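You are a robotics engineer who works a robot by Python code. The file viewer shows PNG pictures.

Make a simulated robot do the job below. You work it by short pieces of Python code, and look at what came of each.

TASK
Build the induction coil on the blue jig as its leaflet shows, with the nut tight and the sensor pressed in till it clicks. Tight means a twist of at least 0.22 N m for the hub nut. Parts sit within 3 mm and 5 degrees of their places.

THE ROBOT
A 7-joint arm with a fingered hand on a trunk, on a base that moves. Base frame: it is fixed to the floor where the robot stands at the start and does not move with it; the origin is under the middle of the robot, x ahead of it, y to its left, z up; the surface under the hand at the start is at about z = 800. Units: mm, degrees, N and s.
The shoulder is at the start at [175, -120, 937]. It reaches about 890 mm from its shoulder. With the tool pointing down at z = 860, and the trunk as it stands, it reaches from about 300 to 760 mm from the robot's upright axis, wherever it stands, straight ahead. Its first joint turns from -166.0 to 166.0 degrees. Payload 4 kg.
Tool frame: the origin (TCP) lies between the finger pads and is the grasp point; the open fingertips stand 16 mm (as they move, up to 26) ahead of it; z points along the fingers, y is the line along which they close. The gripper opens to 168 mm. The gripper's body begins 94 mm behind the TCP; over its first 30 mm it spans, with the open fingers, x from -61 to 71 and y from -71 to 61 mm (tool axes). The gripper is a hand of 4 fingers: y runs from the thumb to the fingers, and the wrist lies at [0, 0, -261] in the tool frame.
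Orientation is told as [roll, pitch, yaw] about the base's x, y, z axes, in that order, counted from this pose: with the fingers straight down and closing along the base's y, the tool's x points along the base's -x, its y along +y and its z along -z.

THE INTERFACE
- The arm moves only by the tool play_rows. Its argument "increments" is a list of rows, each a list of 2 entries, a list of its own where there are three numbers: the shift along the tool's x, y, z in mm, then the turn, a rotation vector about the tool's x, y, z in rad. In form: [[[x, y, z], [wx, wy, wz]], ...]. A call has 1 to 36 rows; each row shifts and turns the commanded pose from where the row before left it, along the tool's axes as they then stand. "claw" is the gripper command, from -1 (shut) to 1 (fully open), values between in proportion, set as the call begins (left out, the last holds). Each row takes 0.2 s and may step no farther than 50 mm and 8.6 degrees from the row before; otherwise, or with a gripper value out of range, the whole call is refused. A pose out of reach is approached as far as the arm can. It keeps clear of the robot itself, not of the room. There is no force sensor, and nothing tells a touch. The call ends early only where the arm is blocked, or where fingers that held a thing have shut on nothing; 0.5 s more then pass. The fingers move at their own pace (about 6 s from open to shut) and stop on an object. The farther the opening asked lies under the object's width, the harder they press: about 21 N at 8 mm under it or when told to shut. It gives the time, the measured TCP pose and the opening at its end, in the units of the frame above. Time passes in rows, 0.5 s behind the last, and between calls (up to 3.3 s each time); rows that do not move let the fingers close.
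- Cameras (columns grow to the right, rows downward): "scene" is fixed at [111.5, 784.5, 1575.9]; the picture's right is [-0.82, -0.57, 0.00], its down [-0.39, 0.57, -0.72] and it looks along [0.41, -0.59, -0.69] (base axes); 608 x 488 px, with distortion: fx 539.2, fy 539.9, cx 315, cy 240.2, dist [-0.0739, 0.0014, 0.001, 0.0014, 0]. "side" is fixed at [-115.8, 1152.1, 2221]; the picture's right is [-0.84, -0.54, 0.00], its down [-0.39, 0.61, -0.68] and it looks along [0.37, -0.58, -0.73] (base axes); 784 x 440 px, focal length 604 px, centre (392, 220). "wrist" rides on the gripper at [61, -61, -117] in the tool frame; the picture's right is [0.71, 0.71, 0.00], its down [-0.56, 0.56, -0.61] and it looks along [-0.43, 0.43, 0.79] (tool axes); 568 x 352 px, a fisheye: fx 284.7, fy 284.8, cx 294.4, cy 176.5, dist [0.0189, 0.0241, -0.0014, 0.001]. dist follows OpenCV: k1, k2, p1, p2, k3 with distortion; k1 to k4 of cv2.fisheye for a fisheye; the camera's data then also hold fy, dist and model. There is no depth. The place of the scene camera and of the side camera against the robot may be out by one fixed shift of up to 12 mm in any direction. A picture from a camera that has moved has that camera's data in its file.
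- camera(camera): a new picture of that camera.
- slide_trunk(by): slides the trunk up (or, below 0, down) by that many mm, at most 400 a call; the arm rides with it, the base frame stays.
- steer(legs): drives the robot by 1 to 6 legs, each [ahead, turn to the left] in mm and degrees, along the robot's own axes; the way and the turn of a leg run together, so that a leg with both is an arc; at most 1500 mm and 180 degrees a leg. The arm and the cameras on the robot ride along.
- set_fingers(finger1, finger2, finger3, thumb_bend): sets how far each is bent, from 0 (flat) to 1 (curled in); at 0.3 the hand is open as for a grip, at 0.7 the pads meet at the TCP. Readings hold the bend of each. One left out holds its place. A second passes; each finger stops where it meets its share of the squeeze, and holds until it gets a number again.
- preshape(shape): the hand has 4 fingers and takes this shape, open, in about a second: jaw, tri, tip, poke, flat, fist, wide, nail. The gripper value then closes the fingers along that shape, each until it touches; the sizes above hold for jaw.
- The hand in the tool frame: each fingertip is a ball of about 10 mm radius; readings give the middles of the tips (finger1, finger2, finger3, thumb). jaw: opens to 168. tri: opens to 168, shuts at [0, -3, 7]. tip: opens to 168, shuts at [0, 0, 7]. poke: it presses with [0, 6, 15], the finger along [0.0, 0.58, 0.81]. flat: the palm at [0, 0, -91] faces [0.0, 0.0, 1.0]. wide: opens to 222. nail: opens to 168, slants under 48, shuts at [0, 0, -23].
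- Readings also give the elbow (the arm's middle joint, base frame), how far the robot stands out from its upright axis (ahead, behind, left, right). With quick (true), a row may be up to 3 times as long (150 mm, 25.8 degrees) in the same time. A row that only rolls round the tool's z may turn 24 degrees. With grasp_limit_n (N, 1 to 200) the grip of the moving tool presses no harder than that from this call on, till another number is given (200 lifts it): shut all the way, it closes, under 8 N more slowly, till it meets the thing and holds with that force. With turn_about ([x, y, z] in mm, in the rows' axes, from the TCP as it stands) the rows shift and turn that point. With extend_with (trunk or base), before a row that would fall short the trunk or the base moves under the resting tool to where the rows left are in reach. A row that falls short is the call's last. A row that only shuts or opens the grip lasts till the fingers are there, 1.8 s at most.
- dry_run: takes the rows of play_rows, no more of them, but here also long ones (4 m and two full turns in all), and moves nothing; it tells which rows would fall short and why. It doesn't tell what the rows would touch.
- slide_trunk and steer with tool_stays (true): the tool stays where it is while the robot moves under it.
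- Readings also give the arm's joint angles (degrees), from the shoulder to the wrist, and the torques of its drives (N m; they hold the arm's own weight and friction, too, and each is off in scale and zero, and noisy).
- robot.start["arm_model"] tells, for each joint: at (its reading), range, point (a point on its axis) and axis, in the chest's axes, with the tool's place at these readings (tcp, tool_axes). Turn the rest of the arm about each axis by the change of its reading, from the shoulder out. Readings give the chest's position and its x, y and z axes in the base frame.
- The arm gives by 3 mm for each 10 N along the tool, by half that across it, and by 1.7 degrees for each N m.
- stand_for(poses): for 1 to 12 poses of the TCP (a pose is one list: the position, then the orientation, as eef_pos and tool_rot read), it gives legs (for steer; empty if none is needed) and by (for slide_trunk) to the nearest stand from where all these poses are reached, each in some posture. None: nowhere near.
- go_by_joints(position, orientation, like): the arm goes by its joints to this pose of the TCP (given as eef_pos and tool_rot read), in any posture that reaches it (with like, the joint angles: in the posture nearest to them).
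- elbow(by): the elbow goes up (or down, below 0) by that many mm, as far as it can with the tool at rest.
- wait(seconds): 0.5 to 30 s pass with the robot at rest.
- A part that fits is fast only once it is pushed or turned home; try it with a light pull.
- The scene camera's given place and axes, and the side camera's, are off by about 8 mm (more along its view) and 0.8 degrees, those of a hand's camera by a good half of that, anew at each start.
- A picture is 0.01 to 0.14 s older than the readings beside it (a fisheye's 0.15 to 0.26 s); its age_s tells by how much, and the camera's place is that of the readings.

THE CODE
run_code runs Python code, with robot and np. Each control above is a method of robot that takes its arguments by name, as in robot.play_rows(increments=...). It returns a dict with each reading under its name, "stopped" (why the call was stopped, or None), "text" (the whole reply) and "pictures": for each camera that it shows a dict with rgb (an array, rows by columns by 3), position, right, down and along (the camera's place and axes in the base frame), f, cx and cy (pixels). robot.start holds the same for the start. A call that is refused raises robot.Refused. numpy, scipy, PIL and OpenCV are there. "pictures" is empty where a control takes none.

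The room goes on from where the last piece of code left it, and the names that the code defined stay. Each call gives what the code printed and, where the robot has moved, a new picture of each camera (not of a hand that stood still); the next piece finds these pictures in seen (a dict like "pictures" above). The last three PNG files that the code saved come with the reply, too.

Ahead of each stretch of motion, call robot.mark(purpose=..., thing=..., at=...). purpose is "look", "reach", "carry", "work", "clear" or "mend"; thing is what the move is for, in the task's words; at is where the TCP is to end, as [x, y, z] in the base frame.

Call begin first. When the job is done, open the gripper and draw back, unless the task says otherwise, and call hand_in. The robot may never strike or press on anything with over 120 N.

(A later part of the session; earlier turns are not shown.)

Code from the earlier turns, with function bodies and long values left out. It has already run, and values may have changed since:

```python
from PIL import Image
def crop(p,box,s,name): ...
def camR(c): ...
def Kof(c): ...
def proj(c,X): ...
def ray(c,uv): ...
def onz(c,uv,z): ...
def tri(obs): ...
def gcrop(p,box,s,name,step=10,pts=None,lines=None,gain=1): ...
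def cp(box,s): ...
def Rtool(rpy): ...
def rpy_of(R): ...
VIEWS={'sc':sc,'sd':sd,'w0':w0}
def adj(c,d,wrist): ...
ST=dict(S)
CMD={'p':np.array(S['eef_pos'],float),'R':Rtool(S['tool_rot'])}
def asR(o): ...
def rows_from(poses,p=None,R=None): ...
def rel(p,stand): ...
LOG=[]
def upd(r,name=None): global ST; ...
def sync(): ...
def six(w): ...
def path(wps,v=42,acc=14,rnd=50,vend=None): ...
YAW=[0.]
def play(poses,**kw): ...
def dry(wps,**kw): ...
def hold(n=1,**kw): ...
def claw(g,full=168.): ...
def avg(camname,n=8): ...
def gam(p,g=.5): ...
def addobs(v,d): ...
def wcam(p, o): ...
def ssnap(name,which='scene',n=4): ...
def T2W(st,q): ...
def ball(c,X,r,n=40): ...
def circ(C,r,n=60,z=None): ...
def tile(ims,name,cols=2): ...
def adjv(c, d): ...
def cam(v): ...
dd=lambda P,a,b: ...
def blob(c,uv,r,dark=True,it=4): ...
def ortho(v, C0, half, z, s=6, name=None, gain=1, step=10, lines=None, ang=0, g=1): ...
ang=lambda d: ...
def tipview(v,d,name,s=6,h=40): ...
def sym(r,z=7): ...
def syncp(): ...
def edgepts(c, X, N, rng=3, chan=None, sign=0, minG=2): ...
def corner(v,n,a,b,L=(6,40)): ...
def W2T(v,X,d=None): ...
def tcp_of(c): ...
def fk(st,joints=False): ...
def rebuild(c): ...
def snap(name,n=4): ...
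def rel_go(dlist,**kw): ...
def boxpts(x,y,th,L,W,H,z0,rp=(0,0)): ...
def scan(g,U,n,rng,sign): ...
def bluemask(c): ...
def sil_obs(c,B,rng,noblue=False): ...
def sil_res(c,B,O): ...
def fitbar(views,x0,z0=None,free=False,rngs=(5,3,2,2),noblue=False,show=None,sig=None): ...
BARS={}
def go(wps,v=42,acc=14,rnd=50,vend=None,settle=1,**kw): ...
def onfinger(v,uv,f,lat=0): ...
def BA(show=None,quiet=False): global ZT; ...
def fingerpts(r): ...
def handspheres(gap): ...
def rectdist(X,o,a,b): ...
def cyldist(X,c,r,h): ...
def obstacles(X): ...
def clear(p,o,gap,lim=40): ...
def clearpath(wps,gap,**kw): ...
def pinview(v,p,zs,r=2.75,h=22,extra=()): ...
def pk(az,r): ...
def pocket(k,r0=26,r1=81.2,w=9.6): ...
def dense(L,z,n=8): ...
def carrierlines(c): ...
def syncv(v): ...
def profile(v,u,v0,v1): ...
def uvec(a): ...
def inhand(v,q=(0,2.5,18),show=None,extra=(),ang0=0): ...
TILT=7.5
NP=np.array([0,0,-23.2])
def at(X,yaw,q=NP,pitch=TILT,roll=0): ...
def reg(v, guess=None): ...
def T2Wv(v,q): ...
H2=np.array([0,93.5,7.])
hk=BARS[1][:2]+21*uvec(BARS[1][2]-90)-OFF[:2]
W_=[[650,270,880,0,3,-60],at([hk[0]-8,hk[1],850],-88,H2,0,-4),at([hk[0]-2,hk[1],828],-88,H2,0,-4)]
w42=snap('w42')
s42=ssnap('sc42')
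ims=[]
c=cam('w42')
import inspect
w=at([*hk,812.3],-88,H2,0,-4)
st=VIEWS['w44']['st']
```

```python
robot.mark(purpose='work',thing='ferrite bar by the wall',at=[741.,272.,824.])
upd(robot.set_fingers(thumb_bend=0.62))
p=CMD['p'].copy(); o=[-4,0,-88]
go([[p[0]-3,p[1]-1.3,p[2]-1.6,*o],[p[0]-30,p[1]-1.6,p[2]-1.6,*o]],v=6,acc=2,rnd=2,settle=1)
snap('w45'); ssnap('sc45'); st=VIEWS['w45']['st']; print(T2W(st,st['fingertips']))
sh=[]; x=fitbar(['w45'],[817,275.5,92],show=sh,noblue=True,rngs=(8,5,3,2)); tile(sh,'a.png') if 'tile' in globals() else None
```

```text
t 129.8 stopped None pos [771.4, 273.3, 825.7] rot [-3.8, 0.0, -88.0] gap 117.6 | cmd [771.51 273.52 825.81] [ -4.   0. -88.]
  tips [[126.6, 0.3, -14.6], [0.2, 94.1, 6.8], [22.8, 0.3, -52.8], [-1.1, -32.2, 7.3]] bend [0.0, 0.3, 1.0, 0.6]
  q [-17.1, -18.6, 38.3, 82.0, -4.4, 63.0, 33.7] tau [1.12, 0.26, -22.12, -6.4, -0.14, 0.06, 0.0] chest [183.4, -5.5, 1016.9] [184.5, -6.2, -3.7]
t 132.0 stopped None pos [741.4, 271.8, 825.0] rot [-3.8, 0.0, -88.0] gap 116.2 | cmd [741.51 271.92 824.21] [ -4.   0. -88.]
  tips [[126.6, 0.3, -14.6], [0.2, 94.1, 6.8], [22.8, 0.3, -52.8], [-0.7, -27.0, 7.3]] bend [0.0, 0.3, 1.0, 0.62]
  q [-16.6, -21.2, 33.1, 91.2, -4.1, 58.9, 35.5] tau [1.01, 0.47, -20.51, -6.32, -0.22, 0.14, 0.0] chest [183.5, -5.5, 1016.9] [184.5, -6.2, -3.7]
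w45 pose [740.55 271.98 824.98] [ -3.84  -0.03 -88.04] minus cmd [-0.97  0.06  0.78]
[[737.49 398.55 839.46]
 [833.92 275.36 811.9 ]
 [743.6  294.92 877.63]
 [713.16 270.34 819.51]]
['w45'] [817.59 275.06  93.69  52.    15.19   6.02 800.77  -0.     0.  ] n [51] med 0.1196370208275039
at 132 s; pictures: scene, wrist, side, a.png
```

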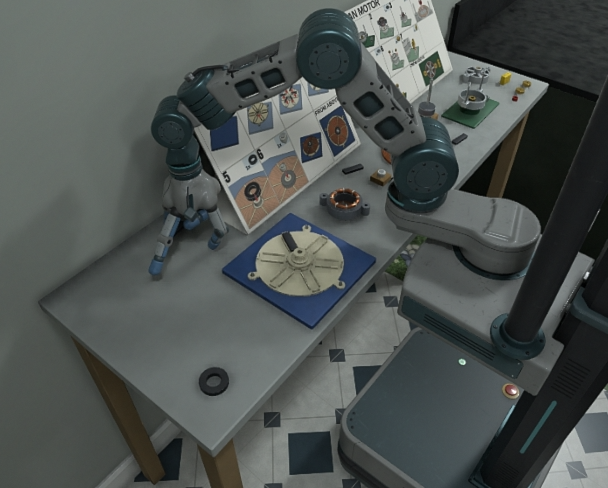

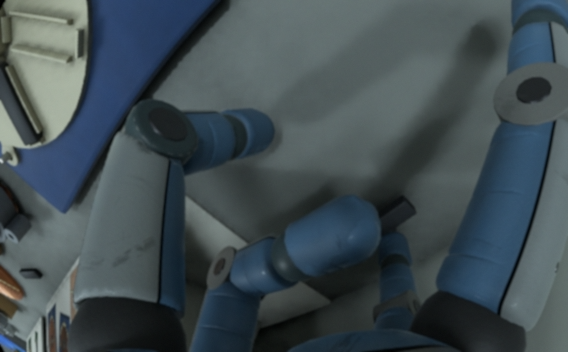

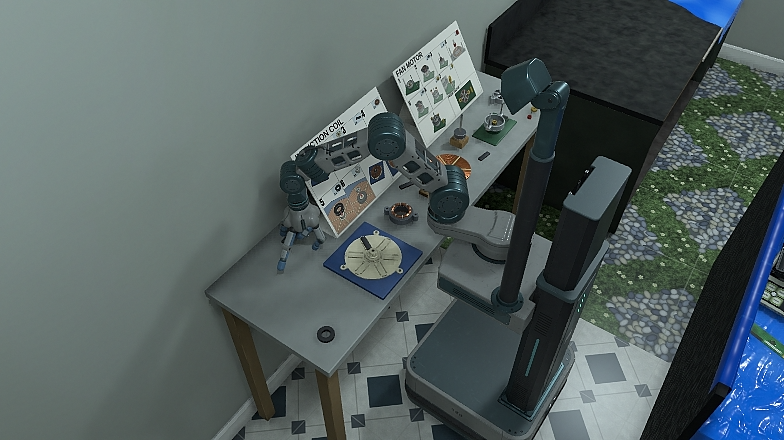

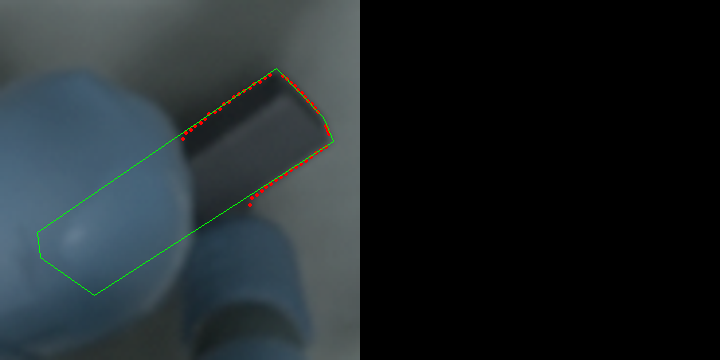

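```python
p=CMD['p'].copy(); o=[-4,0,-88]
robot.mark(purpose='work',thing='ferrite bar by the wall',at=[704.,273.,824.])
go([[p[0]-37,p[1]+1,p[2],*o]],v=7,acc=2.5,settle=0)
robot.mark(purpose='reach',thing='ferrite bar by the wall',at=[700.,285.,882.])
go([[p[0]-34,p[1]+1.5,p[2]+16,*o],[700,285,882,0,0,-88]],v=20,acc=7,rnd=10,settle=0)
hold(1,claw=claw(22),grasp_limit_n=200)
snap('w46'); ssnap('sc46')
sh=[]; x=fitbar(['w46'],[781,275.5,92],show=sh,noblue=True,rngs=(8,5,3,2)); tile(sh,'a.png')
```

```text
t 134.1 stopped None pos [703.7, 272.8, 824.0] rot [-3.8, 0.0, -88.0] gap 116.2 | cmd [704.51 272.92 824.21] [ -4.   0. -88.]
  tips [[126.6, 0.3, -14.6], [0.2, 94.1, 6.8], [22.8, 0.3, -52.8], [-0.7, -27.0, 7.3]] bend [0.0, 0.3, 1.0, 0.62]
  q [-16.8, -24.1, 27.6, 100.6, -4.0, 55.0, 38.3] tau [1.77, 0.02, -19.22, -5.66, -0.19, -0.09, 0.01] chest [183.4, -5.5, 1016.9] [184.5, -6.2, -3.7]
t 135.7 stopped None pos [699.2, 284.0, 880.4] rot [0.0, 0.0, -88.1] gap 116.2 | cmd [700. 285. 882.] [  0.   0. -88.]
  tips [[126.6, 0.3, -14.6], [0.2, 94.1, 6.8], [22.8, 0.3, -52.8], [-0.7, -27.0, 7.3]] bend [0.0, 0.3, 1.0, 0.62]
  q [-18.6, -25.9, 19.3, 100.2, 0.1, 60.4, 38.6] tau [0.95, 0.31, -17.53, -6.51, -0.03, -0.01, 0.08] chest [183.5, -5.5, 1016.9] [184.5, -6.2, -3.7]
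t 138.6 stopped None pos [699.0, 284.1, 880.4] rot [0.0, 0.0, -88.2] gap 22.5 | cmd [700. 285. 882.] [  0.   0. -88.]
  tips [[125.5, 0.1, -13.5], [-0.2, 19.8, -22.9], [-123.5, -0.4, -13.1], [0.6, -21.1, -23.4]] bend [0.04, 0.72, 0.06, 0.49]
  q [-18.6, -25.9, 19.3, 100.2, 0.1, 60.4, 38.6] tau [1.4, 0.26, -17.4, -6.41, -0.08, -0.05, 0.0] chest [183.4, -5.5, 1016.9] [184.5, -6.2, -3.7]
w46 pose [698.12 284.63 881.  ] [  0.11  -0.05 -88.11] minus cmd [-1.88 -0.37 -1.  ]
['w46'] [779.47 275.08  92.83  51.93  14.93   5.99 800.77   0.    -0.  ] n [100] med 0.09907999217338566
at 139 s; pictures: scene, wrist, side, a.png
```

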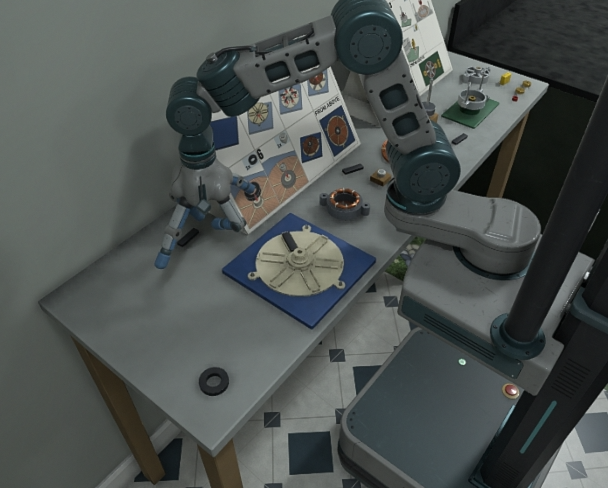

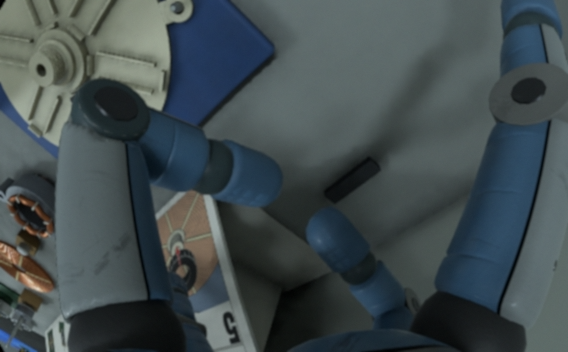

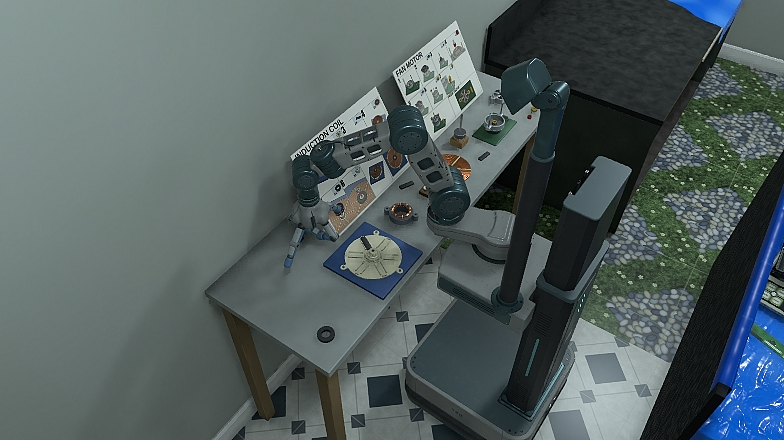

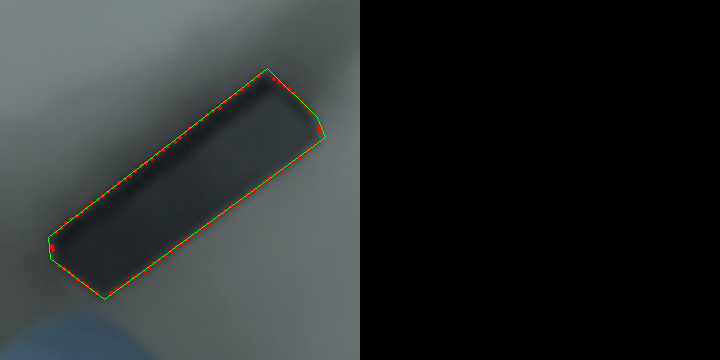

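```python
BARS[1]=x.copy(); b=BARS[1]; yw=b[2]-180; TL=6.5
OFF=np.array([-1.0,-0.2,0.5])
w=at(np.r_[b[:2],821]-OFF,yw,pitch=TL)
robot.mark(purpose='reach',thing='ferrite bar',at=[float(v) for v in w[:3]])
upd(robot.set_fingers(finger3=1.0,finger1=0.0))
upd(robot.wait(seconds=1.5))
print(T2W(ST,ST['fingertips']))
```

```text
t 139.9 stopped None pos [699.0, 284.1, 880.4] rot [0.0, 0.0, -88.2] gap 113.4 | cmd [700. 285. 882.] [  0.   0. -88.]
  tips [[127.1, -0.3, -15.3], [-0.2, 19.8, -22.9], [-83.9, 0.0, 11.2], [0.6, -21.1, -23.4]] bend [0.0, 0.73, 0.34, 0.49]
  q [-18.6, -25.9, 19.3, 100.2, 0.1, 60.4, 38.6] tau [1.29, 0.13, -17.42, -6.35, -0.08, -0.04, 0.04] chest [183.4, -5.5, 1016.9] [184.5, -6.2, -3.7]
t 141.4 stopped None pos [699.0, 284.1, 880.5] rot [0.0, 0.0, -88.2] gap 113.4 | cmd [700. 285. 882.] [  0.   0. -88.]
  tips [[127.1, -0.3, -15.3], [-0.2, 19.8, -22.9], [-24.9, 0.0, 12.1], [0.6, -21.1, -23.4]] bend [0.0, 0.73, 0.61, 0.49]
  q [-18.6, -25.9, 19.3, 100.2, 0.1, 60.4, 38.6] tau [1.27, 0.44, -17.49, -6.36, -0.06, -0.11, -0.01] chest [183.4, -5.5, 1016.9] [184.5, -6.2, -3.7]
[[694.71 411.13 895.8 ]
 [718.8  284.52 903.4 ]
 [699.78 259.21 868.4 ]
 [677.89 284.04 903.9 ]]
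at 141 s; pictures: scene, wrist, side
```

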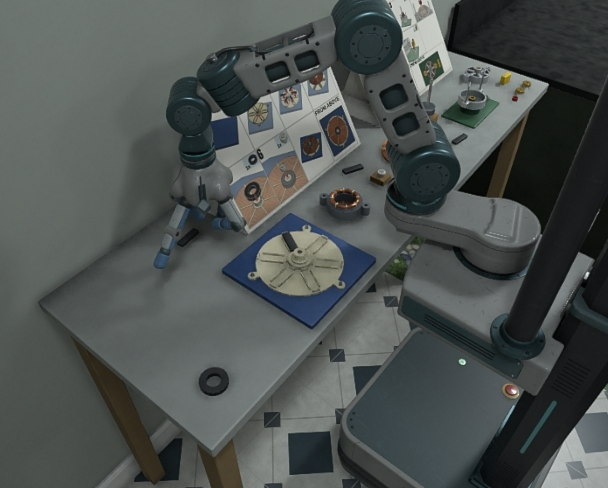

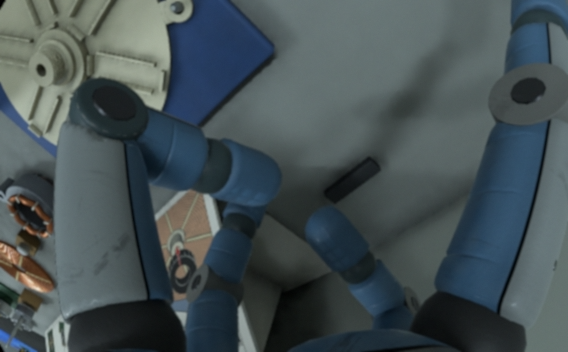

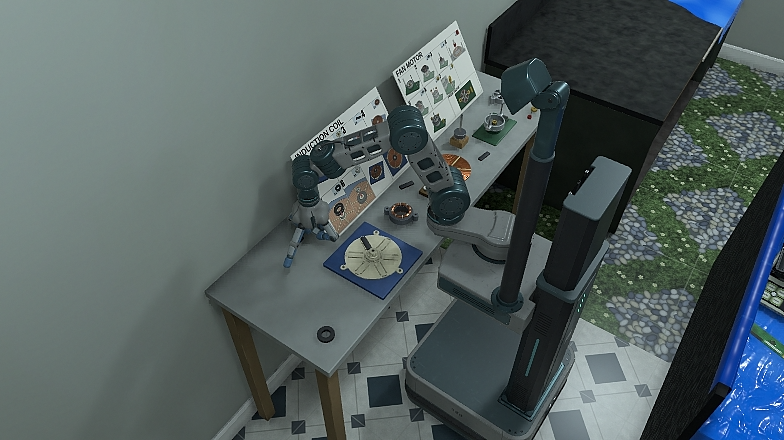

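```python
go([at(np.r_[b[:2],866]-OFF+[-2,3,0],yw,pitch=TL-2),at(np.r_[b[:2],835]-OFF,yw,pitch=TL),w],v=13,acc=5,vend=3,rnd=25,settle=1)
snap('w47'); st=VIEWS['w47']['st']; T=T2W(st,st['fingertips']); print(T,(T[1]+T[3])/2)
sh=[]; x=fitbar(['w47'],b,show=sh,noblue=True); tile(sh,'a.png')
```

```text
t 144.9 stopped None pos [778.0, 277.5, 798.7] rot [0.1, 6.3, -87.2] gap 113.4 | cmd [780.34 277.9  797.45] [  0.     6.5  -87.17]
  tips [[127.1, -0.3, -15.3], [-0.2, 19.8, -22.9], [24.7, 0.1, -39.1], [0.6, -21.1, -23.4]] bend [0.0, 0.73, 0.95, 0.49]
  q [-14.7, -19.0, 37.5, 90.0, -8.6, 49.1, 33.7] tau [1.15, 0.63, -22.16, -6.01, -0.26, -0.2, 0.01] chest [183.4, -5.5, 1016.9] [184.5, -6.2, -3.7]
w47 pose [777.6  277.51 798.54] [  0.15   6.3  -87.21] minus cmd [-2.74 -0.39  1.09]
[[771.18 402.   827.71]
 [797.44 275.76 821.34]
 [776.61 297.75 840.12]
 [756.55 274.52 821.81]] [777.   275.14 821.57]
['w47'] [779.77 275.14  93.18  52.24  14.98   6.02 800.77   0.     0.  ] n [71] med 0.10383377282168865
at 145 s; pictures: scene, wrist, side, a.png
```

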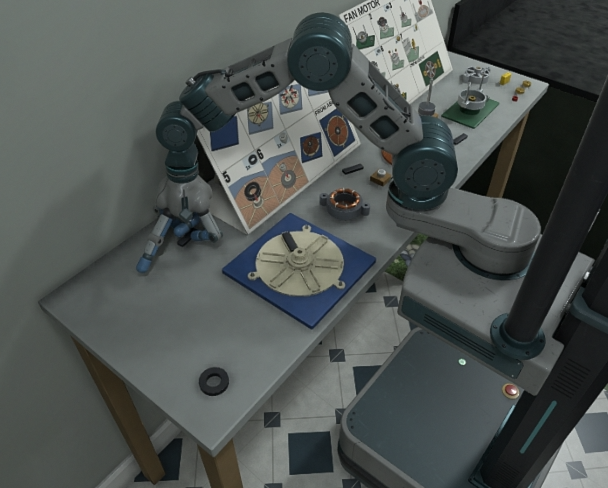

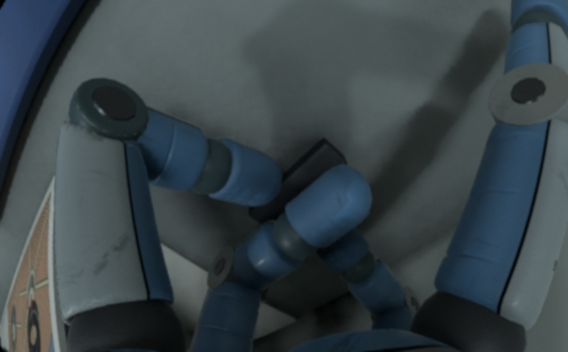

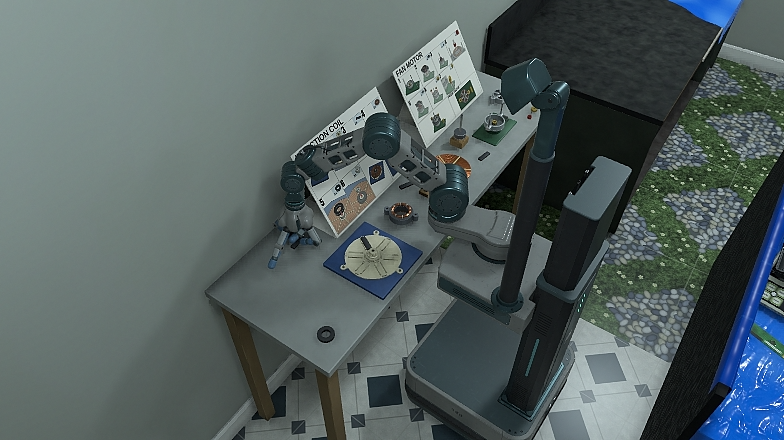

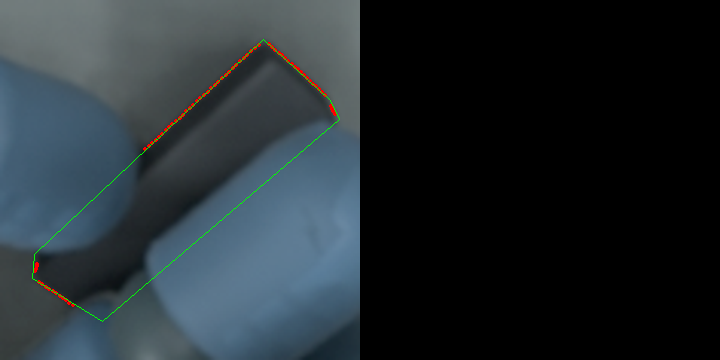

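```python
def pinch(x,T,zb=812.2,side=0.3,dyaw=None):
    m=(T[1]+T[3])/2; o=list(rpy_of(CMD['R'])); o[2]=YAW[0]
    yv=CMD['R'][:,1]*[1,1,0]
    d=np.r_[x[:2],zb]+yv*side-m; print('shift',d)
    X=CMD['p']+CMD['R']@NP
    if dyaw is None: dyaw=(x[2]-o[2]+90)%180-90
    y2=o[2]+dyaw; print('dyaw',dyaw)
    go([at(X+d*[1,1,.4],y2,pitch=o[1],roll=o[0]),at(X+d,y2,pitch=o[1],roll=o[0])],v=4,acc=2,rnd=3,settle=0,grasp_limit_n=8)
    upd(robot.set_fingers(finger2=1.0,thumb_bend=1.0)); upd(robot.wait(seconds=0.5))
pinch(x,T)
snap('w48')
gcrop(gam(cam('w48'),.6),(200,110,400,290),4,'a.png')
```

```text
shift [ 3.07  0.01 -9.37]
dyaw 0.3469979412029147
t 146.4 stopped None pos [782.8, 276.9, 788.7] rot [0.1, 6.3, -87.2] gap 114.0 | cmd [783.39 277.91 788.08] [  0.     6.5  -86.82]
  tips [[126.9, 0.5, -15.9], [-0.2, 19.8, -22.9], [24.1, 0.2, -48.9], [0.6, -21.1, -23.4]] bend [0.0, 0.73, 0.99, 0.49]
  q [-14.8, -18.6, 39.3, 89.0, -8.5, 48.4, 33.3] tau [1.2, 0.09, -22.65, -6.03, -0.25, -0.2, 0.0] chest [183.4, -5.5, 1016.9] [184.5, -6.2, -3.7]
t 147.7 stopped None pos [780.3, 279.0, 790.1] rot [0.2, 6.4, -87.2] gap 113.2 | cmd [783.39 277.91 788.08] [  0.     6.5  -86.82]
  tips [[127.8, -0.4, -17.0], [0.2, 17.6, -19.2], [24.2, -0.3, -51.8], [0.2, -11.6, -18.1]] bend [0.0, 0.73, 1.0, 0.57]
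  q [-14.8, -18.7, 38.9, 89.1, -8.5, 48.7, 33.4] tau [1.42, 0.54, -18.43, -5.13, 0.15, -0.93, -0.01] chest [182.7, -5.8, 1017.0] [184.5, -6.2, -3.7]
t 148.2 stopped None pos [781.2, 278.2, 792.5] rot [0.2, 6.3, -87.2] gap 113.2 | cmd [783.39 277.91 788.08] [  0.     6.5  -86.82]
  tips [[127.8, -0.4, -17.0], [0.2, 17.6, -19.2], [24.2, -0.3, -51.8], [-0.2, -12.3, -18.0]] bend [0.0, 0.73, 1.0, 0.58]
  q [-14.8, -18.7, 38.8, 89.1, -8.5, 48.7, 33.4] tau [1.58, 0.91, -17.81, -5.46, 0.12, -0.99, 0.02] chest [182.6, -5.8, 1016.9] [184.5, -6.2, -3.7]
w48 pose [780.68 278.38 792.9 ] [  0.25   6.34 -87.18] minus cmd [-2.72  0.47  4.83]
at 148 s; pictures: scene, wrist, side, a.png
```

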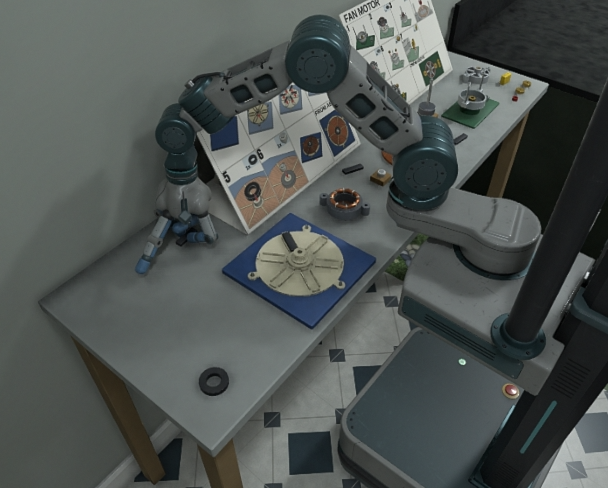

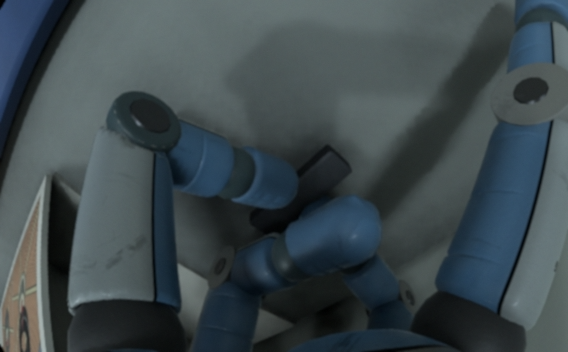

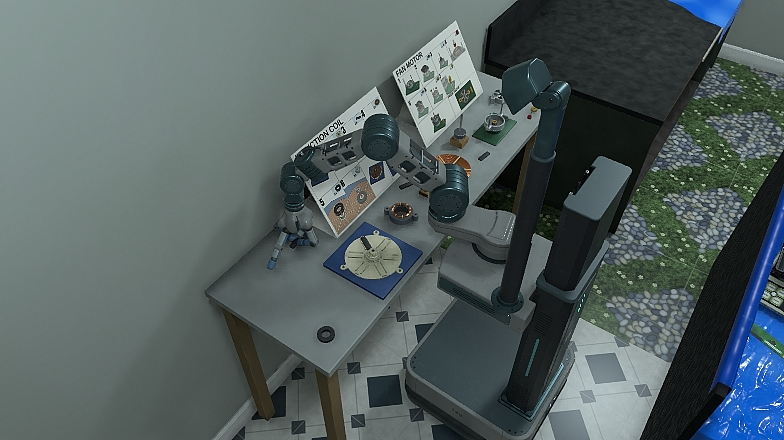

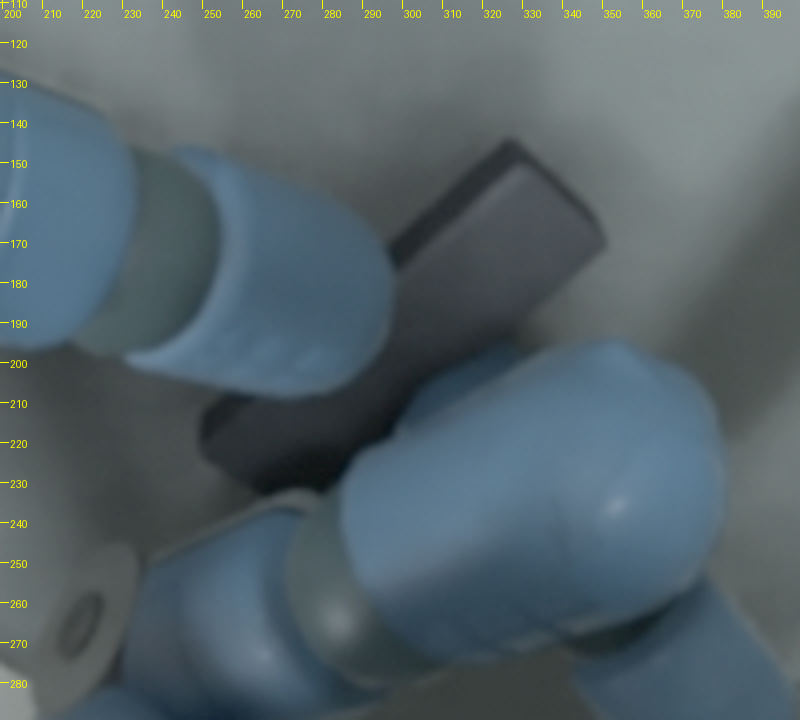

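```python
P=pk(267.6,53.6); print(P)
robot.mark(purpose='carry',thing='ferrite bar',at=[float(P[0]),float(P[1]),815.])
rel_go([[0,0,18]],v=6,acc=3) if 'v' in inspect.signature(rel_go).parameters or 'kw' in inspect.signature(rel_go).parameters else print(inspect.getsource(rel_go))
snap('w49'); sh=[]; xb,qb=inhand('w49',q=(-2,2.5,-7),show=sh); tile(sh,'a.png')
```

```text
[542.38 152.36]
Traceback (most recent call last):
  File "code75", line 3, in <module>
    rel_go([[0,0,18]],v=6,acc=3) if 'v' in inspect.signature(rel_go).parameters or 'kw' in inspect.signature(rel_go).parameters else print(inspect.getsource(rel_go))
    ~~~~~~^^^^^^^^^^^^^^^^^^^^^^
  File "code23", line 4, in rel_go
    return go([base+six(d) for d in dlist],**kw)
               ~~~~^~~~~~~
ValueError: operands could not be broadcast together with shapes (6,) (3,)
at 148 s; pictures: none, as the robot has not moved
```

```python
rel_go([[0,0,18,0]],v=6,acc=3)
snap('w49'); sh=[]; xb,qb=inhand('w49',q=(-2,2.5,-7),show=sh); tile(sh,'a.png')
```

```text
t 149.5 stopped None pos [781.9, 278.0, 806.5] rot [0.0, 6.4, -87.2] gap 113.2 | cmd [783.39 277.91 806.08] [  0.     6.5  -86.82]
  tips [[127.8, -0.4, -17.0], [-0.5, 14.0, -20.8], [24.2, -0.3, -51.8], [0.6, -11.0, -18.2]] bend [0.0, 0.75, 1.0, 0.58]
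  q [-14.9, -18.4, 37.3, 88.5, -9.0, 50.9, 33.8] tau [1.44, 0.29, -22.13, -5.78, -0.27, -0.14, 0.05] chest [183.4, -5.5, 1016.9] [184.6, -6.2, -3.7]
w49 pose [781.84 278.05 806.91] [  0.08   6.34 -87.19] minus cmd [-1.55  0.14  0.84]
['w49'] [783.21 274.4  -86.59  52.    15.05   6.   813.97   0.2    1.32] n [36] med 0.16926389753398094
 in hand [-2.91  1.2  -7.43] dyaw 0.5975617917188885
at 150 s; pictures: scene, wrist, side, a.png
```

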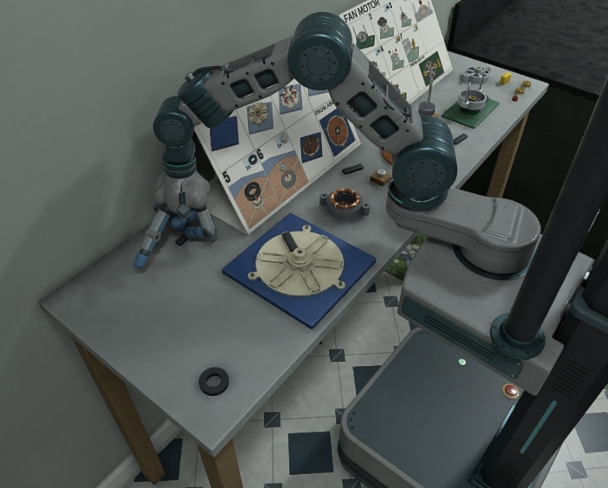

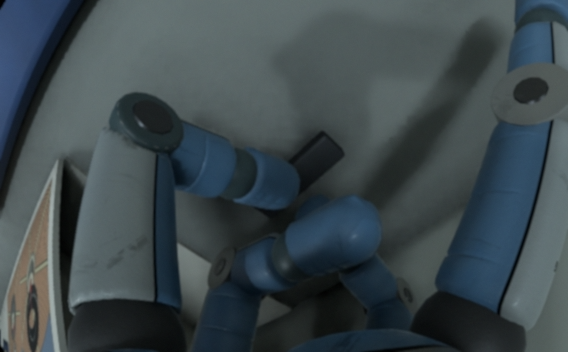

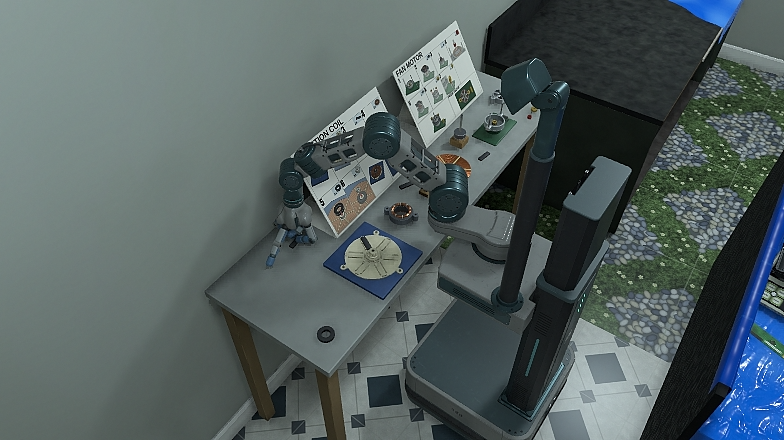

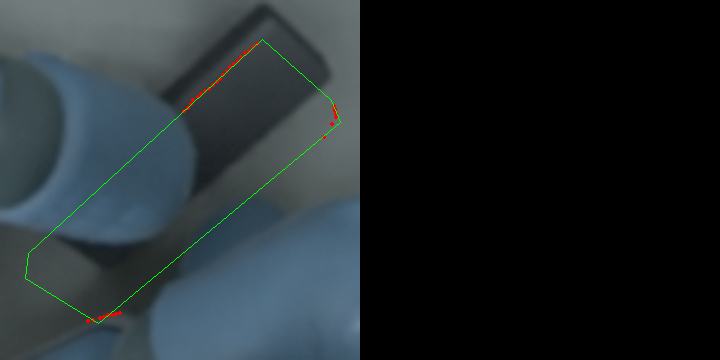

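```python
for L in LOG:
    if L['time_s']>25: print(L['time_s'],L.get('shape'),L['eef_pos'],L['tool_rot'][:2],L['finger_gap'],[[round(v) if j==0 and i in(1,3) else v for j,v in enumerate(t)] for i,t in enumerate(L['fingertips'])],L['bend'],L['joint torques'][2:4])
sh=[]; x=fitbar(['w49'],b,show=sh,noblue=True,rngs=(8,5,3,2)); tile(sh,'a.png')
```

```text
, -52.3], [0, -19.5, 7.1]] [0.11, 0.65, 1.0, 0.66] [-17.52, -5.63]
71.4 fingers [693.8, 278.0, 817.4] [0.0, -0.1] 105.4 [[117.8, 0.7, -7.8], [-1, 20.5, 6.7], [24.0, 0.3, -52.3], [0, -19.5, 7.1]] [0.11, 0.65, 1.0, 0.66] [-18.25, -5.62]
72.7 fingers [693.6, 277.1, 817.7] [-0.1, -0.1] 104.7 [[117.8, 0.7, -7.8], [0, 17.6, 7.6], [24.0, 0.3, -52.3], [0, -11.9, 7.7]] [0.11, 0.66, 1.0, 0.7] [-17.07, -5.81]
73.8 fingers [692.3, 277.8, 827.9] [0.0, -0.2] 104.3 [[117.8, 0.7, -7.8], [0, 15.9, 7.4], [24.0, 0.3, -52.3], [0, -9.5, 7.3]] [0.11, 0.67, 1.0, 0.7] [-17.59, -6.01]
76.1 fingers [706.2, 345.2, 820.8] [0.0, -0.2] 104.3 [[117.8, 0.7, -7.8], [0, 15.4, 7.7], [24.0, 0.3, -52.3], [0, -9.5, 7.3]] [0.11, 0.67, 1.0, 0.7] [-18.82, -6.03]
77.2 fingers [704.8, 346.4, 848.9] [0.0, -0.1] 104.3 [[117.8, 0.7, -7.8], [0, 14.8, 6.0], [24.0, 0.3, -52.3], [0, -9.5, 7.3]] [0.11, 0.67, 1.0, 0.7] [-21.01, -6.31]
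78.1 nail [704.6, 346.3, 849.0] [0.0, -0.2] 168.1 [[124.4, -0.1, -13.4], [0, 88.1, 9.2], [-118.2, -0.4, -7.9], [0, -91.4, 7.4]] [0.04, 0.33, 0.1, 0.3] [-20.35, -6.5]
80.9 nail [704.6, 346.4, 848.9] [0.0, -0.2] 25.5 [[123.2, -1.0, -13.6], [0, 21.7, -23.9], [-124.5, 0.0, -13.4], [0, -20.4, -22.6]] [0.06, 0.72, 0.04, 0.48] [-20.5, -6.44]
82.2 fingers [704.6, 346.4, 848.9] [0.0, -0.2] 113.0 [[126.5, 0.1, -15.2], [-1, 21.9, -23.0], [-89.7, 0.6, 7.9], [0, -22.3, -22.7]] [0.01, 0.71, 0.32, 0.48] [-20.73, -6.47]
83.2 fingers [704.6, 346.4, 848.9] [0.0, -0.2] 113.0 [[126.5, 0.1, -15.2], [-1, 21.9, -23.0], [-51.6, 0.4, 14.8], [0, -22.3, -22.7]] [0.01, 0.71, 0.49, 0.48] [-20.43, -6.65]
87.7 fingers [704.6, 346.4, 848.9] [0.0, -0.2] 113.0 [[126.5, 0.1, -15.2], [-1, 21.9, -23.0], [23.7, -0.1, -47.4], [0, -22.3, -22.7]] [0.01, 0.71, 0.98, 0.48] [-20.28, -6.29]
88.6 nail [704.6, 346.4, 848.9] [0.0, -0.2] 28.9 [[124.2, -0.3, -12.9], [0, 24.1, -22.9], [-120.2, -0.3, -9.1], [0, -24.3, -23.1]] [0.05, 0.71, 0.08, 0.46] [-20.48, -6.33]
89.5 nail [704.6, 346.4, 848.9] [0.0, -0.2] 63.5 [[124.2, -0.3, -12.9], [0, 41.8, -2.9], [-124.3, 0.0, -13.2], [0, -41.7, -3.8]] [0.05, 0.56, 0.04, 0.45] [-20.6, -6.31]
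90.8 fingers [704.6, 346.4, 848.9] [0.0, -0.2] 118.0 [[125.4, 0.2, -15.3], [0, 41.8, -2.9], [-89.3, -0.8, 9.3], [0, -41.7, -3.8]] [0.01, 0.56, 0.31, 0.45] [-20.36, -6.41]
95.8 fingers [704.6, 346.4, 848.9] [0.0, -0.2] 118.0 [[125.4, 0.2, -15.3], [0, 41.8, -2.9], [23.2, 0.6, -29.7], [0, -41.7, -3.8]] [0.01, 0.56, 0.91, 0.45] [-20.63, -6.32]
97.1 fingers [706.7, 347.0, 834.8] [0.0, -0.3] 118.0 [[125.4, 0.2, -15.3], [0, 41.8, -2.9], [23.8, 1.0, -38.6], [0, -41.7, -3.8]] [0.01, 0.56, 0.94, 0.45] [-21.2, -6.05]
98.4 fingers [706.7, 346.8, 834.9] [0.0, -0.3] 116.0 [[125.4, 0.2, -15.3], [0, 28.7, -6.5], [23.2, 0.0, -46.5], [1, -31.5, 2.0]] [0.01, 0.64, 0.97, 0.56] [-20.89, -6.06]
99.1 fingers [706.7, 346.8, 834.9] [0.0, -0.3] 114.9 [[125.4, 0.2, -15.3], [1, 23.8, -9.4], [23.1, -0.1, -46.9], [0, -27.0, 2.7]] [0.01, 0.67, 0.98, 0.58] [-20.73, -6.42]
100.1 fingers [706.7, 346.8, 834.9] [0.0, -0.3] 113.9 [[125.4, 0.2, -15.3], [0, 19.8, -10.8], [25.0, 0.1, -49.1], [0, -23.8, 0.7]] [0.01, 0.7, 0.99, 0.6] [-20.75, -6.11]
101.4 nail [706.7, 346.8, 834.9] [0.0, -0.3] 23.9 [[122.0, 0.6, -11.6], [0, 18.9, -25.1], [-122.5, -0.4, -11.9], [0, -21.5, -23.4]] [0.05, 0.73, 0.07, 0.48] [-20.69, -6.21]
102.7 fingers [706.7, 346.8, 834.9] [0.0, -0.3] 116.1 [[128.9, 0.4, -17.9], [0, 20.8, -24.8], [-85.0, 0.3, 10.3], [0, -21.1, -23.3]] [0.0, 0.72, 0.34, 0.49] [-20.67, -6.11]
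107.2 fingers [706.7, 346.8, 834.9] [0.0, -0.3] 116.1 [[128.9, 0.4, -17.9], [0, 20.8, -24.8], [23.9, 0.6, -38.8], [0, -21.1, -23.3]] [0.0, 0.72, 0.94, 0.49] [-20.9, -6.31]
109.5 fingers [705.6, 347.9, 796.3] [0.0, 7.2] 116.1 [[128.9, 0.4, -17.9], [0, 20.8, -24.8], [22.8, 0.3, -52.8], [0, -21.1, -23.3]] [0.0, 0.72, 1.0, 0.49] [-21.3, -5.64]
110.9 fingers [703.8, 349.5, 789.1] [0.0, 7.2] 117.4 [[130.7, 0.1, -20.4], [0, 20.8, -24.8], [22.8, 0.3, -52.8], [0, -21.1, -23.3]] [0.0, 0.72, 1.0, 0.49] [-20.63, -6.17]
112.1 fingers [702.9, 349.5, 793.1] [0.1, 7.2] 116.3 [[130.7, 0.1, -20.4], [0, 16.6, -19.9], [22.8, 0.3, -52.8], [1, -12.1, -19.3]] [0.0, 0.73, 1.0, 0.57] [-18.01, -4.88]
112.6 fingers [703.4, 349.3, 792.7] [0.1, 7.2] 116.5 [[130.7, 0.1, -20.4], [1, 16.7, -18.9], [22.8, 0.3, -52.8], [0, -10.1, -17.9]] [0.0, 0.73, 1.0, 0.58] [-16.74, -5.37]
113.6 fingers [703.7, 348.5, 803.0] [0.0, 7.2] 116.5 [[130.7, 0.1, -20.4], [-1, 16.2, -18.8], [22.8, 0.3, -52.8], [0, -10.1, -17.9]] [0.0, 0.74, 1.0, 0.59] [-20.75, -6.32]
118.5 fingers [582.8, 175.5, 822.7] [0.0, 7.4] 116.5 [[130.7, 0.1, -20.4], [-1, 16.2, -18.8], [22.8, 0.3, -52.8], [0, -10.1, -17.9]] [0.0, 0.74, 1.0, 0.59] [-11.59, -5.04]
119.4 fingers [585.8, 176.4, 817.2] [0.0, 7.3] 116.5 [[130.7, 0.1, -20.4], [0, 14.4, -18.9], [22.8, 0.3, -52.8], [0, -10.1, -17.9]] [0.0, 0.74, 1.0, 0.59] [-10.94, -5.1]
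119.8 fingers [585.2, 177.4, 816.0] [0.0, 7.4] 116.5 [[130.7, 0.1, -20.4], [0, 16.5, -19.4], [22.8, 0.3, -52.8], [0, -10.1, -17.9]] [0.0, 0.74, 1.0, 0.59] [-11.09, -4.78]
121.1 fingers [585.2, 177.2, 816.2] [0.0, 7.4] 116.7 [[130.7, 0.1, -20.4], [0, 17.5, -17.2], [22.8, 0.3, -52.8], [0, -16.3, -14.4]] [0.0, 0.72, 1.0, 0.56] [-11.41, -4.78]
122.4 fingers [585.3, 176.7, 877.9] [-0.1, 7.3] 125.7 [[126.6, 0.3, -14.6], [0, 40.7, -4.0], [22.8, 0.3, -52.8], [-1, -58.2, 7.1]] [0.0, 0.57, 1.0, 0.46] [-9.71, -5.97]
123.7 fingers [585.4, 176.9, 877.7] [0.0, 7.4] 127.2 [[126.6, 0.3, -14.6], [0, 52.0, 4.4], [22.8, 0.3, -52.8], [0, -61.8, 5.8]] [0.0, 0.5, 1.0, 0.45] [-10.05, -5.9]
127.4 fingers [770.0, 272.3, 841.9] [-3.8, 0.0] 127.2 [[126.6, 0.3, -14.6], [0, 86.1, 8.3], [22.8, 0.3, -52.8], [0, -61.8, 5.8]] [0.0, 0.33, 1.0, 0.45] [-22.14, -5.98]
128.9 fingers [771.5, 273.4, 825.6] [-3.8, 0.0] 127.2 [[126.6, 0.3, -14.6], [0, 94.1, 6.8], [22.8, 0.3, -52.8], [0, -61.8, 5.8]] [0.0, 0.3, 1.0, 0.45] [-22.15, -5.93]
129.8 fingers [771.4, 273.3, 825.7] [-3.8, 0.0] 117.6 [[126.6, 0.3, -14.6], [0, 94.1, 6.8], [22.8, 0.3, -52.8], [-1, -32.2, 7.3]] [0.0, 0.3, 1.0, 0.6] [-22.12, -6.4]
132.0 fingers [741.4, 271.8, 825.0] [-3.8, 0.0] 116.2 [[126.6, 0.3, -14.6], [0, 94.1, 6.8], [22.8, 0.3, -52.8], [-1, -27.0, 7.3]] [0.0, 0.3, 1.0, 0.62] [-20.51, -6.32]
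134.1 fingers [703.7, 272.8, 824.0] [-3.8, 0.0] 116.2 [[126.6, 0.3, -14.6], [0, 94.1, 6.8], [22.8, 0.3, -52.8], [-1, -27.0, 7.3]] [0.0, 0.3, 1.0, 0.62] [-19.22, -5.66]
135.7 fingers [699.2, 284.0, 880.4] [0.0, 0.0] 116.2 [[126.6, 0.3, -14.6], [0, 94.1, 6.8], [22.8, 0.3, -52.8], [-1, -27.0, 7.3]] [0.0, 0.3, 1.0, 0.62] [-17.53, -6.51]
138.6 nail [699.0, 284.1, 880.4] [0.0, 0.0] 22.5 [[125.5, 0.1, -13.5], [0, 19.8, -22.9], [-123.5, -0.4, -13.1], [1, -21.1, -23.4]] [0.04, 0.72, 0.06, 0.49] [-17.4, -6.41]
139.9 fingers [699.0, 284.1, 880.4] [0.0, 0.0] 113.4 [[127.1, -0.3, -15.3], [0, 19.8, -22.9], [-83.9, 0.0, 11.2], [1, -21.1, -23.4]] [0.0, 0.73, 0.34, 0.49] [-17.42, -6.35]
141.4 fingers [699.0, 284.1, 880.5] [0.0, 0.0] 113.4 [[127.1, -0.3, -15.3], [0, 19.8, -22.9], [-24.9, 0.0, 12.1], [1, -21.1, -23.4]] [0.0, 0.73, 0.61, 0.49] [-17.49, -6.36]
144.9 fingers [778.0, 277.5, 798.7] [0.1, 6.3] 113.4 [[127.1, -0.3, -15.3], [0, 19.8, -22.9], [24.7, 0.1, -39.1], [1, -21.1, -23.4]] [0.0, 0.73, 0.95, 0.49] [-22.16, -6.01]
146.4 fingers [782.8, 276.9, 788.7] [0.1, 6.3] 114.0 [[126.9, 0.5, -15.9], [0, 19.8, -22.9], [24.1, 0.2, -48.9], [1, -21.1, -23.4]] [0.0, 0.73, 0.99, 0.49] [-22.65, -6.03]
147.7 fingers [780.3, 279.0, 790.1] [0.2, 6.4] 113.2 [[127.8, -0.4, -17.0], [0, 17.6, -19.2], [24.2, -0.3, -51.8], [0, -11.6, -18.1]] [0.0, 0.73, 1.0, 0.57] [-18.43, -5.13]
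148.2 fingers [781.2, 278.2, 792.5] [0.2, 6.3] 113.2 [[127.8, -0.4, -17.0], [0, 17.6, -19.2], [24.2, -0.3, -51.8], [0, -12.3, -18.0]] [0.0, 0.73, 1.0, 0.58] [-17.81, -5.46]
149.5 fingers [781.9, 278.0, 806.5] [0.0, 6.4] 113.2 [[127.8, -0.4, -17.0], [0, 14.0, -20.8], [24.2, -0.3, -51.8], [1, -11.0, -18.2]] [0.0, 0.75, 1.0, 0.58] [-22.13, -5.78]
['w49'] [781.27 276.03  91.53  52.14  15.09   6.01 800.77  -0.     0.  ] n [56] med 0.36265094927342373
at 150 s; pictures: a.png
```

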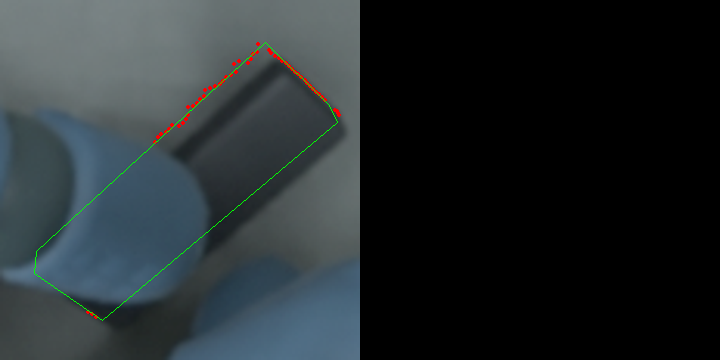

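```python
snap('w50'); ssnap('sc50')
a=gcrop(gam(cam('w50'),.55),(230,110,380,260),6,'a.png')
u=proj(cam('sc50'),[781,275,803])[0].astype(int)
gcrop(gam(cam('sc50'),.55),(u[0]-35,u[1]-40,u[0]+35,u[1]+25),12,'b.png',lines=[proj(cam('sc50'),boxpts(*b[:7]))[[0,1,3,2,0]]])
sh=[]; x=fitbar(['w50'],[785,275,92],show=sh,noblue=True,rngs=(3,2,2)); x2=fitbar(['sc50'],[785,275,92],show=sh,noblue=True,rngs=(3,2,2)); tile(sh,'c.png')
```

```text
w50 pose [781.84 278.05 806.91] [  0.08   6.34 -87.19] minus cmd [-1.55  0.14  0.84]
['w50'] [784.75 276.03  92.73  52.29  15.19   6.03 800.77  -0.     0.  ] n [106] med 0.10325134218919599
['sc50'] [785.91 276.5   94.21  52.    15.07   6.   800.77  -0.    -0.  ] n [19] med 0.07848012464430631
at 150 s; pictures: a.png, b.png, c.png
```

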